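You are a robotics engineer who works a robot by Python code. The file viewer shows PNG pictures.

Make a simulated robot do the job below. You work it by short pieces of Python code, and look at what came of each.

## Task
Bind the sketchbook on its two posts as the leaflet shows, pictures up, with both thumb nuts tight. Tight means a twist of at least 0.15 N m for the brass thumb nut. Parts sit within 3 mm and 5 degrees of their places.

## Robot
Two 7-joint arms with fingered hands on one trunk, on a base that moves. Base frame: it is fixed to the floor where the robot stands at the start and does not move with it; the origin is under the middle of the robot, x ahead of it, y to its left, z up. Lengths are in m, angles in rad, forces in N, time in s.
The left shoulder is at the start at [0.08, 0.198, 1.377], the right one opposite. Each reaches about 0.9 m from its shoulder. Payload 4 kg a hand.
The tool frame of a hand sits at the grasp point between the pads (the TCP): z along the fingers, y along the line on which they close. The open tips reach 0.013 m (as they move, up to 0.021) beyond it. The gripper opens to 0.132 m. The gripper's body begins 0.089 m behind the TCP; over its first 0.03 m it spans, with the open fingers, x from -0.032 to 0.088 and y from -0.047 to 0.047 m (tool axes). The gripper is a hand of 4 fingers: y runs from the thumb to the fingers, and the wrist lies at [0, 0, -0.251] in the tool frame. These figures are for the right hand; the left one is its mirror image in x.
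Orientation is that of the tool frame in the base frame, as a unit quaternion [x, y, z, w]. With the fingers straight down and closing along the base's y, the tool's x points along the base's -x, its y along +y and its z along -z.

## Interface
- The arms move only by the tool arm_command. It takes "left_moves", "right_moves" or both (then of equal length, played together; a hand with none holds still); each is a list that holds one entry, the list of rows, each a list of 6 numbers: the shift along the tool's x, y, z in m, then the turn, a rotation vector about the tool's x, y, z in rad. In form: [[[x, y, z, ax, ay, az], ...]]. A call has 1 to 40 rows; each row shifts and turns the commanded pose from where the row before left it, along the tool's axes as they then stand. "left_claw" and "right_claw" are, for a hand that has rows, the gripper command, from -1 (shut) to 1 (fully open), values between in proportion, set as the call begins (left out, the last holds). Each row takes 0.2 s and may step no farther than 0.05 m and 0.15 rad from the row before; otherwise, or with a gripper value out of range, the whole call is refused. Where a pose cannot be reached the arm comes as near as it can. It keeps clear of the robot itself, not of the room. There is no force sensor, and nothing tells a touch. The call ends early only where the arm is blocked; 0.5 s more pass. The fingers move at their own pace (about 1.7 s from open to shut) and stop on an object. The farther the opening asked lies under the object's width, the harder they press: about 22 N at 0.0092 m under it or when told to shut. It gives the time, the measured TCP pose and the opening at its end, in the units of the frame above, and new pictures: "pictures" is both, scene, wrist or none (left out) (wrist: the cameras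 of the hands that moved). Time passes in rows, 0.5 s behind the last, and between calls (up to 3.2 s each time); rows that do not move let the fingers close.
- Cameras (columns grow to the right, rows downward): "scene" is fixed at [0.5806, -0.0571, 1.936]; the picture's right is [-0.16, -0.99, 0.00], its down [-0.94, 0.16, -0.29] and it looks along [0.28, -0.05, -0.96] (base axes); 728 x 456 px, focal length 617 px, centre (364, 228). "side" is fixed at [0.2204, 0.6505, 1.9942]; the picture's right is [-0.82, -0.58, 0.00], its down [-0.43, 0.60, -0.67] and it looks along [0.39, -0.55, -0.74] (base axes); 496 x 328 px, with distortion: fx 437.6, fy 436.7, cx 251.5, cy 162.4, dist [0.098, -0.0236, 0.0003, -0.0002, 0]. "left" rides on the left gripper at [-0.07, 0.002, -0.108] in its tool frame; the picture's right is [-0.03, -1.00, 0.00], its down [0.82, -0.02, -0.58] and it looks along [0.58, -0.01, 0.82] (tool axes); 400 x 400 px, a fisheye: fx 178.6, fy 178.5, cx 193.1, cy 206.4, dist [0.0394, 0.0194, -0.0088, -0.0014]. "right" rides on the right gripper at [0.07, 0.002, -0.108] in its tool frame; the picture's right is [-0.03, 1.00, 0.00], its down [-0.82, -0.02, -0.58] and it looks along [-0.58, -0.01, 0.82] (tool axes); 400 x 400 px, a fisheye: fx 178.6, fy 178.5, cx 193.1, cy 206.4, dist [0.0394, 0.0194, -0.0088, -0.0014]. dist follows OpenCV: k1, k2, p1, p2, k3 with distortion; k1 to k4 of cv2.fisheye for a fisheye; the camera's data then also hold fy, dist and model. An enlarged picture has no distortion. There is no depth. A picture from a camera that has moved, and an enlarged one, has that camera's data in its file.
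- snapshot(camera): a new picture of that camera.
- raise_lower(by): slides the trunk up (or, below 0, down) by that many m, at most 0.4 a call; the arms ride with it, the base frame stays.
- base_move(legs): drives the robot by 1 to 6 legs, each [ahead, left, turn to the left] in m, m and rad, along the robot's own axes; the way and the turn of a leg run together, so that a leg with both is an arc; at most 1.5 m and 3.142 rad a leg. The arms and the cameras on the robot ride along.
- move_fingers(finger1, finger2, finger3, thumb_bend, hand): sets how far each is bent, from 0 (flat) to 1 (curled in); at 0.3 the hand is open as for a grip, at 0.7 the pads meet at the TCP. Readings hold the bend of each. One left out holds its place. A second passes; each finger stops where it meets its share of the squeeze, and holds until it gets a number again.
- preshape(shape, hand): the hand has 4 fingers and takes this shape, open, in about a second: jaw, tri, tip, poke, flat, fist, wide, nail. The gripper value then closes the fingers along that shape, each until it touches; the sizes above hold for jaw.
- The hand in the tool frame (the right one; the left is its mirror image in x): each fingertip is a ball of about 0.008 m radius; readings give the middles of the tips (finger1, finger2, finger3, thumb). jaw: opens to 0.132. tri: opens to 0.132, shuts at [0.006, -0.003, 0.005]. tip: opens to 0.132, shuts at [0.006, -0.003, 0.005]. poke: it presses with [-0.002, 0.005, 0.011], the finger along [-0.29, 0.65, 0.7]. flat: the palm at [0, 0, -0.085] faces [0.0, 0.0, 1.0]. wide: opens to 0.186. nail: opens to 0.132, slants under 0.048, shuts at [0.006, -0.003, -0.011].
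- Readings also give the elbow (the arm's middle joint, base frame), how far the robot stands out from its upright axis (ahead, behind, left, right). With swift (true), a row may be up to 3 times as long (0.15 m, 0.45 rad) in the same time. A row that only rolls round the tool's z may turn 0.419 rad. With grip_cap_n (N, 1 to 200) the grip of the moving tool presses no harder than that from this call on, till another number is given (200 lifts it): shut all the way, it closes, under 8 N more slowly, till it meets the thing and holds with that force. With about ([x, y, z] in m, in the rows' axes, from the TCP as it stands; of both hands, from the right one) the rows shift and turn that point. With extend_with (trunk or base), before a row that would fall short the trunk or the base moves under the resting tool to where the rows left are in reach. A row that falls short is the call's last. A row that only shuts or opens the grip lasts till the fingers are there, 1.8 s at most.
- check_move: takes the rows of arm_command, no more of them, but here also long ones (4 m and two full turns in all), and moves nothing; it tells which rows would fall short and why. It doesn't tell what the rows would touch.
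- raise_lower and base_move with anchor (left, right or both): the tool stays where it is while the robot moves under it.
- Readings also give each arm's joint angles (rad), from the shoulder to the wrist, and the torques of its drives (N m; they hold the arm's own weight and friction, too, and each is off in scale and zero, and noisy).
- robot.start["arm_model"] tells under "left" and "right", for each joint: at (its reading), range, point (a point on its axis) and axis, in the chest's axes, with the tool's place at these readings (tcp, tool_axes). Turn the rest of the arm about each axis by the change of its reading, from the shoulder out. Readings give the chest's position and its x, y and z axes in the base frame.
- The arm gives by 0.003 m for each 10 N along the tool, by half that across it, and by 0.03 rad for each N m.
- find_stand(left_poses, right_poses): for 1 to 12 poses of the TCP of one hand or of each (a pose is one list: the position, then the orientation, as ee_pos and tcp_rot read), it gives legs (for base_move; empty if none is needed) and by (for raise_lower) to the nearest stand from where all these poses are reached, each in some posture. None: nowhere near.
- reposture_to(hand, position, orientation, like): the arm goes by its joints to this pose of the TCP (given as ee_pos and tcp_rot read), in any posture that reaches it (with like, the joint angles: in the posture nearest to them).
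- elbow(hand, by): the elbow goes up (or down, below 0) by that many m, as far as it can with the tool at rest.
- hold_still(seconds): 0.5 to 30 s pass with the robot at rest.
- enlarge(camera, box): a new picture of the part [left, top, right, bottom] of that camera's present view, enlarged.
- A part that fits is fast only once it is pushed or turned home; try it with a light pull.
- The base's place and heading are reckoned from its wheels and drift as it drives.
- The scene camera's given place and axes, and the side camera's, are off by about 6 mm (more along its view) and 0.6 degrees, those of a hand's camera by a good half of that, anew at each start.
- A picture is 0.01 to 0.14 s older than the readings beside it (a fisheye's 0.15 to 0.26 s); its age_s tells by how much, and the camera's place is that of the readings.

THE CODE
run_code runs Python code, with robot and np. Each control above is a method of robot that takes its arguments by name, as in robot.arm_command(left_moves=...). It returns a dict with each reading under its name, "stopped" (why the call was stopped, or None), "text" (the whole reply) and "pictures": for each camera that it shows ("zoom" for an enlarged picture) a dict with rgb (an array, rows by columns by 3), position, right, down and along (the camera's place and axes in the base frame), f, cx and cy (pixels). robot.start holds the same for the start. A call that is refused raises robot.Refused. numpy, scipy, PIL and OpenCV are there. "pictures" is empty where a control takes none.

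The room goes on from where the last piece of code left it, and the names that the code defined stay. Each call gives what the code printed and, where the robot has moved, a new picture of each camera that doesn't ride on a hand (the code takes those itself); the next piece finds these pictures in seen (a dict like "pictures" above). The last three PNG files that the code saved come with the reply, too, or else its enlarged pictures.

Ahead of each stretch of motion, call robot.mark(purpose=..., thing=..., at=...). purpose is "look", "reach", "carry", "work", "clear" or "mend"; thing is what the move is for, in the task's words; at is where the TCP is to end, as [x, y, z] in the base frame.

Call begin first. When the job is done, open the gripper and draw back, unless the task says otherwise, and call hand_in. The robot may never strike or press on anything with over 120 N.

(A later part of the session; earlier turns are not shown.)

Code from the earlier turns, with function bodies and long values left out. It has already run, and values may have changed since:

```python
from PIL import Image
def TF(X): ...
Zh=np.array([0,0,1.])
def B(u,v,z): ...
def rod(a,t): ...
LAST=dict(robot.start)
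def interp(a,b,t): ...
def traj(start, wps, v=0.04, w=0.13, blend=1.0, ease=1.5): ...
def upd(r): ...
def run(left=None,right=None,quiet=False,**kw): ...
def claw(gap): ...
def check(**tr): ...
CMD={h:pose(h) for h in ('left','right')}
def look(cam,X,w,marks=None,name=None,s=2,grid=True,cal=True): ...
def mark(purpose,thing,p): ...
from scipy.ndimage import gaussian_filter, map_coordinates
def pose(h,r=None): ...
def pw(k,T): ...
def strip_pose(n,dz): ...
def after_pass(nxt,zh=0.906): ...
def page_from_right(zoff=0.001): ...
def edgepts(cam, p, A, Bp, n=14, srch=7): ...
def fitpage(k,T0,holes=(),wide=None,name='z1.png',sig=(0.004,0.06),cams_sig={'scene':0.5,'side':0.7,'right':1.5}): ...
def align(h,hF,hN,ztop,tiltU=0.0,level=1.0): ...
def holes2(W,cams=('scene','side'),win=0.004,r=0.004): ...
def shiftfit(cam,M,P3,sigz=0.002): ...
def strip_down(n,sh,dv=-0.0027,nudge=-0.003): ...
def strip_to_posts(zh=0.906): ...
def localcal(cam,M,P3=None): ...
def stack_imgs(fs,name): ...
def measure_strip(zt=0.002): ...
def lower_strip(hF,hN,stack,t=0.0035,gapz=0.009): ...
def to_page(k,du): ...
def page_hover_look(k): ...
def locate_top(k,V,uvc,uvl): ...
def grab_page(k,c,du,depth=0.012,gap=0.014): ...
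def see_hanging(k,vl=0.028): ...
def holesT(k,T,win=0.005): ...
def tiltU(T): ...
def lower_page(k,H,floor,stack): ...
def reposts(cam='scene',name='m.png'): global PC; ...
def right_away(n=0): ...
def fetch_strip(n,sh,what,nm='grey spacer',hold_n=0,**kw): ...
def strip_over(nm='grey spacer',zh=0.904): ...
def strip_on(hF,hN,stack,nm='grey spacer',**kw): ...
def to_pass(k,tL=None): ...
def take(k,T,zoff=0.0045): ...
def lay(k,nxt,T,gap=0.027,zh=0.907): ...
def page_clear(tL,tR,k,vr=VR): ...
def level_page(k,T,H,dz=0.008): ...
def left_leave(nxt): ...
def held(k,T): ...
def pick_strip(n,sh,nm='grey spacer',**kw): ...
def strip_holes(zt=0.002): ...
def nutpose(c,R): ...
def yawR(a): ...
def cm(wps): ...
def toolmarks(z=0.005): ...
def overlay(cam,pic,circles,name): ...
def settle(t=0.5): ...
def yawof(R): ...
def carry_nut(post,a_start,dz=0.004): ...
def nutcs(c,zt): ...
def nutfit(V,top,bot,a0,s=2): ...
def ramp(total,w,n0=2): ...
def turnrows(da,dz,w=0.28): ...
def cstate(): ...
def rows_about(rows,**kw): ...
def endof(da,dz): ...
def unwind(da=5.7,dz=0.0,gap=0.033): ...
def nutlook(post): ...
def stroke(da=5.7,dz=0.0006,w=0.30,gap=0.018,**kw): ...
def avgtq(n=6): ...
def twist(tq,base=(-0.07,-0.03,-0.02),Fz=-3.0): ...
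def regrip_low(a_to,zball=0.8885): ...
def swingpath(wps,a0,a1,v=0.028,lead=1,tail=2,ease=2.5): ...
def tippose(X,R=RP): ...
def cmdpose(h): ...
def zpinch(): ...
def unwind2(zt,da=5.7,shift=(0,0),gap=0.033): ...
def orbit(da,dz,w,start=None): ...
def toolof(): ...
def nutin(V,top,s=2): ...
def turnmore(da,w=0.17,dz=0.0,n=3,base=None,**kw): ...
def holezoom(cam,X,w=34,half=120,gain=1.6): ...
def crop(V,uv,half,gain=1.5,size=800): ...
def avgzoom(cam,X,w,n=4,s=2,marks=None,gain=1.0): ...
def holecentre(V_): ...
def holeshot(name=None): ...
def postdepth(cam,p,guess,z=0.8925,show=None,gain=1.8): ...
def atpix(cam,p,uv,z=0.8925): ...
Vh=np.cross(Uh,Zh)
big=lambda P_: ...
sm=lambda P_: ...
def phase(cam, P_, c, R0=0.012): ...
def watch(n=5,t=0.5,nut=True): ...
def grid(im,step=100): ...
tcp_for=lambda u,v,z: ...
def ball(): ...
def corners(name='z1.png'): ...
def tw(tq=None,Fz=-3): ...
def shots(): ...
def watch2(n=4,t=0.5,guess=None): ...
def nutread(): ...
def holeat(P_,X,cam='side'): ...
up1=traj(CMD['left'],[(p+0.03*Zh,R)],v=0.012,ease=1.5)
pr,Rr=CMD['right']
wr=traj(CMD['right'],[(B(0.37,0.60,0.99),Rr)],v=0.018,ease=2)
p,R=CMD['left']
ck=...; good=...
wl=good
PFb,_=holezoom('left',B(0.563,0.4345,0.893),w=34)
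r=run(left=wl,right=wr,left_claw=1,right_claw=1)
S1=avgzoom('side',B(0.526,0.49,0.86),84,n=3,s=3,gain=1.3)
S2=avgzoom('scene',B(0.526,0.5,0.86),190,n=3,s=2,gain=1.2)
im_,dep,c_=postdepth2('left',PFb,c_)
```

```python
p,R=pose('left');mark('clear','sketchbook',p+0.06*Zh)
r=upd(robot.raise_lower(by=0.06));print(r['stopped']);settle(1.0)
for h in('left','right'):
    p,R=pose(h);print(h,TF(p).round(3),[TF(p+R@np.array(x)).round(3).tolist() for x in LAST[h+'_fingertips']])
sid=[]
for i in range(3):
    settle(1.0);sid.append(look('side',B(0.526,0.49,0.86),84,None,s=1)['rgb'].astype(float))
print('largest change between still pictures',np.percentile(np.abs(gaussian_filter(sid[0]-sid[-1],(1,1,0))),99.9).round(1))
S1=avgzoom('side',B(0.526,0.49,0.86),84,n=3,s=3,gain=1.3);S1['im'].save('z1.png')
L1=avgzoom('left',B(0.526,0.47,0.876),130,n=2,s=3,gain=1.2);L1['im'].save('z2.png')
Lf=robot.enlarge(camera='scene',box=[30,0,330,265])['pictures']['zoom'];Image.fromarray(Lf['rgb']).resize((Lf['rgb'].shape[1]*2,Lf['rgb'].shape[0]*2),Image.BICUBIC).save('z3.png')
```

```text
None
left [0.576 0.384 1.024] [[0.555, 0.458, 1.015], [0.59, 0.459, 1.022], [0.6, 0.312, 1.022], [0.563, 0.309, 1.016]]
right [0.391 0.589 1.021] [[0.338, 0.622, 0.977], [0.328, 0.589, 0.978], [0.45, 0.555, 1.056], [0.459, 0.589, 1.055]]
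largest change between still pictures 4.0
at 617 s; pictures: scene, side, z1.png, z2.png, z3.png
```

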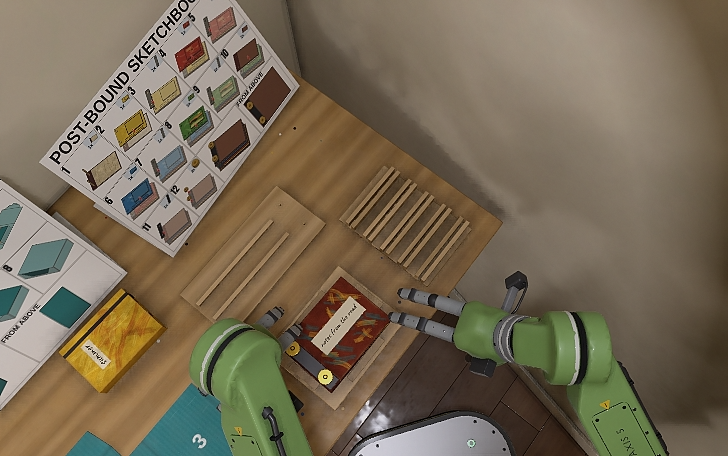

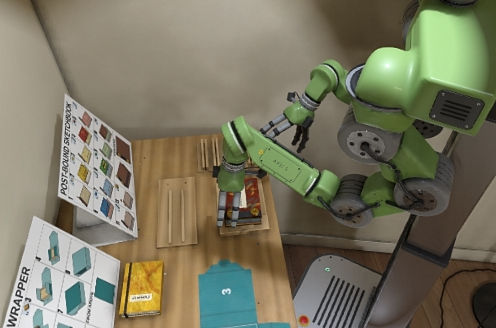

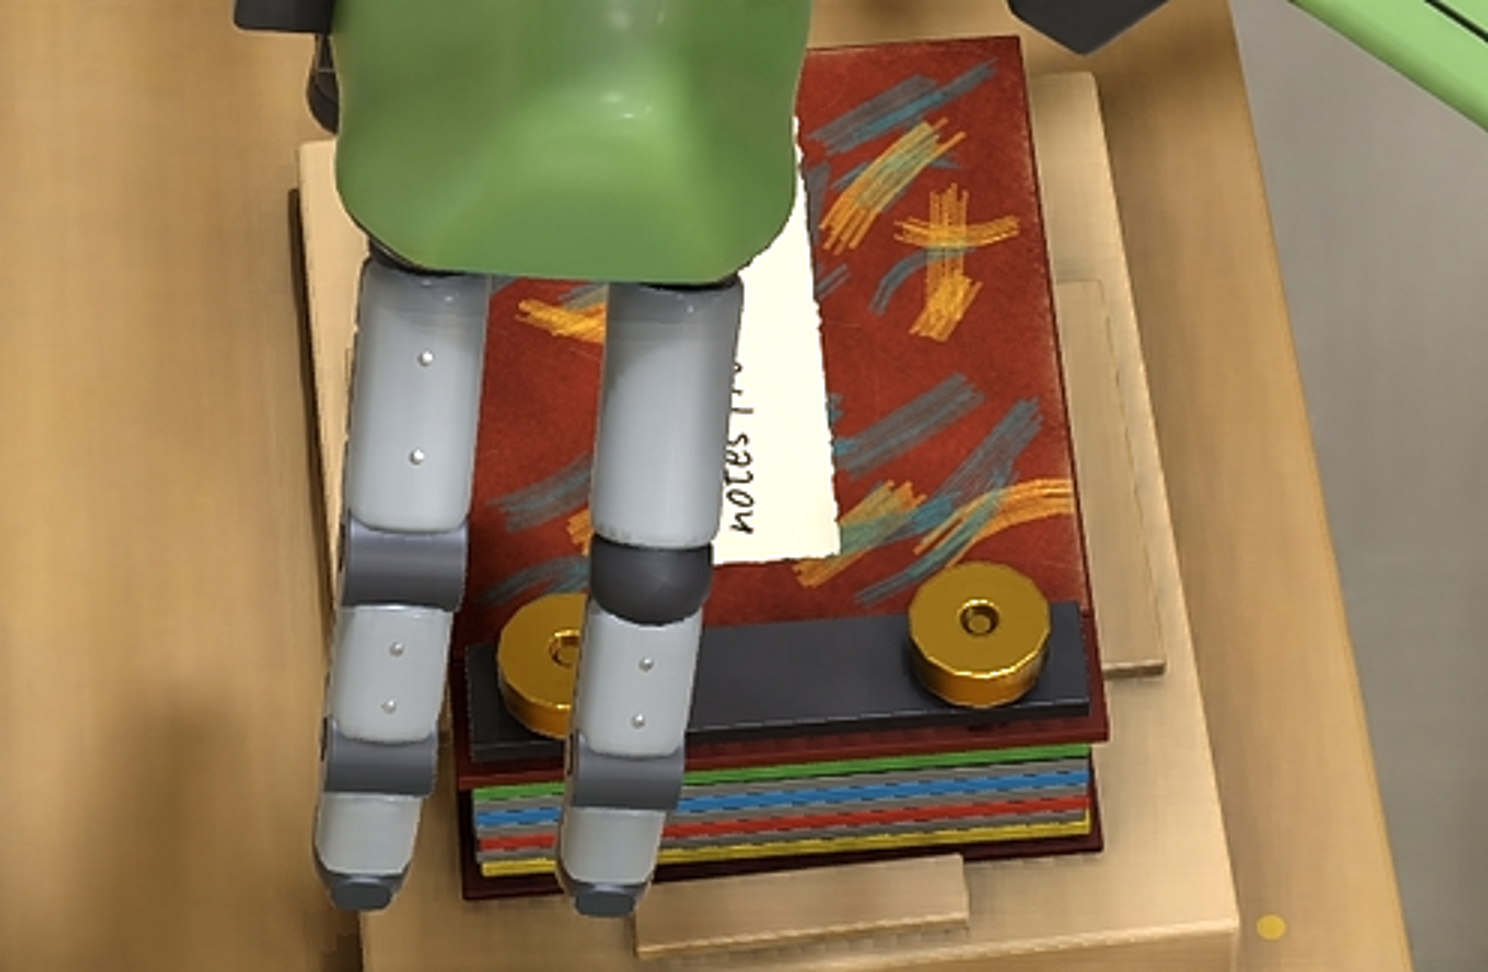

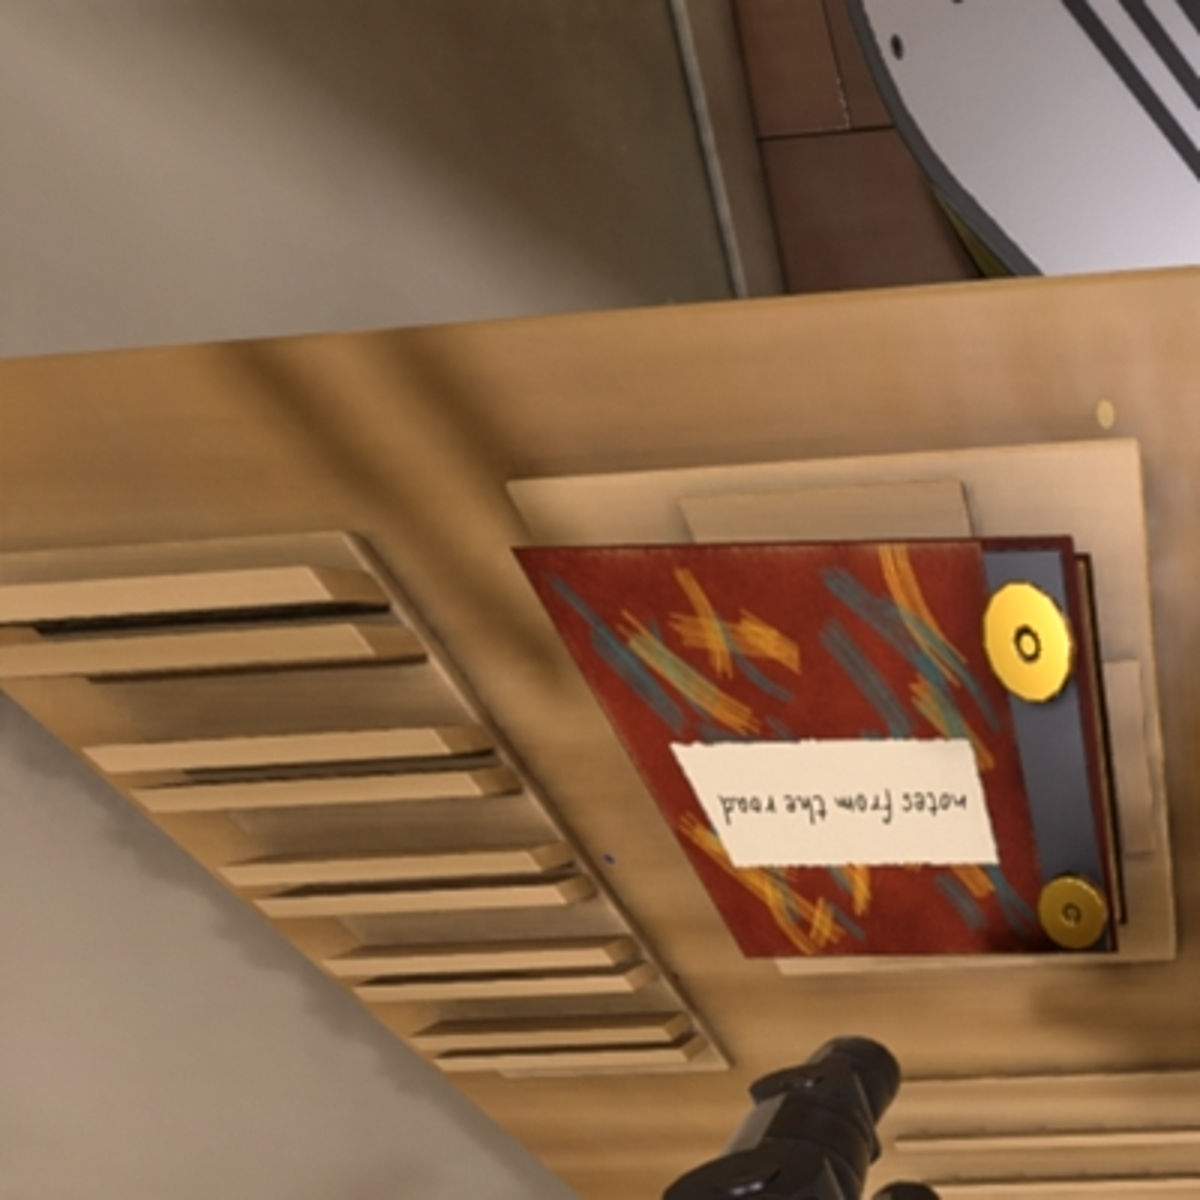

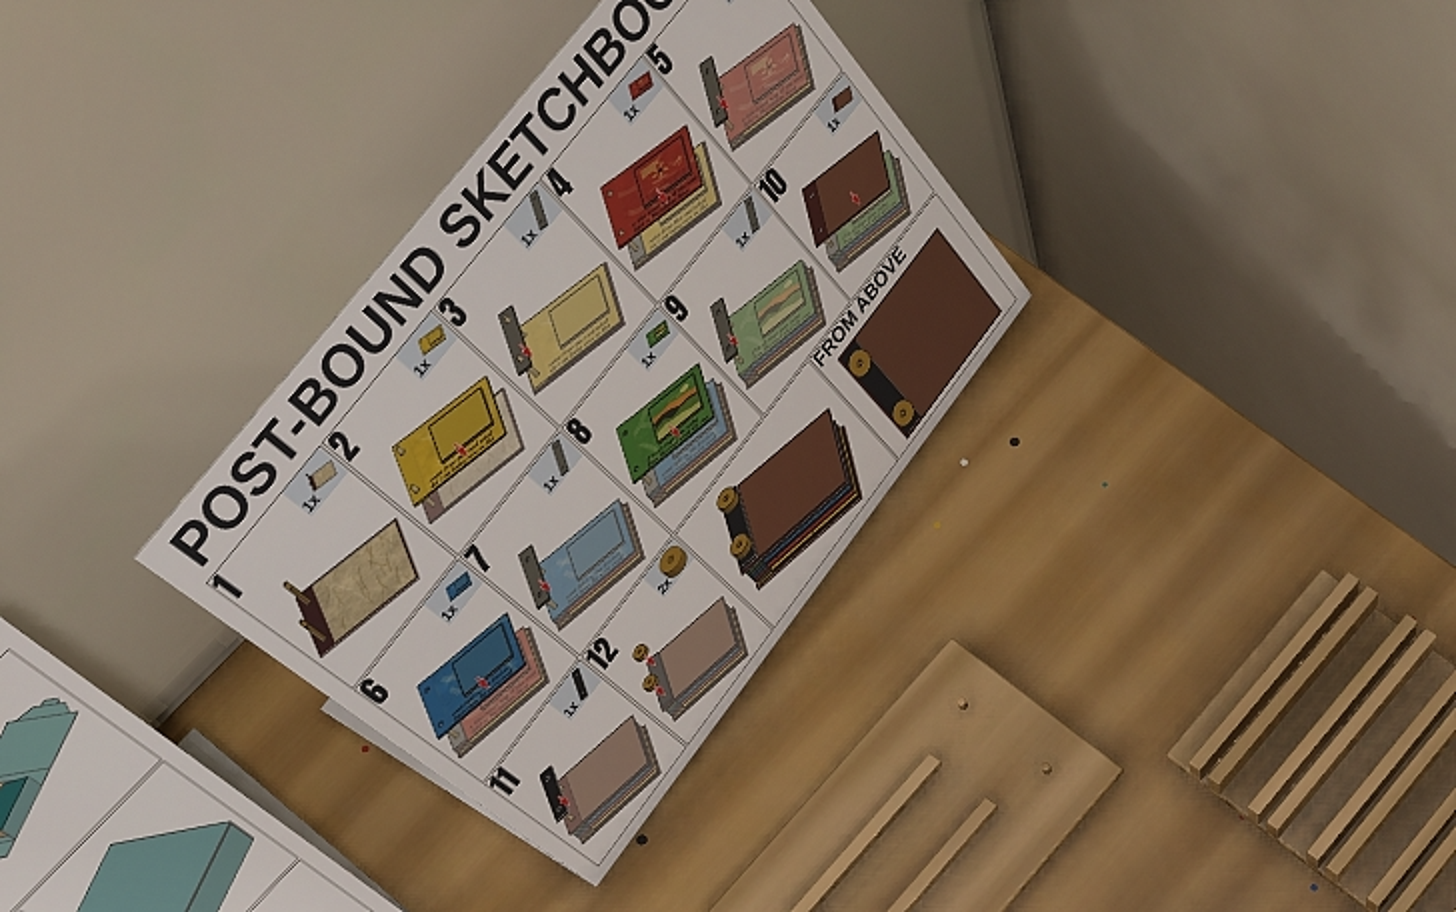

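Request:
hand_in()

```text
Handed in.
```

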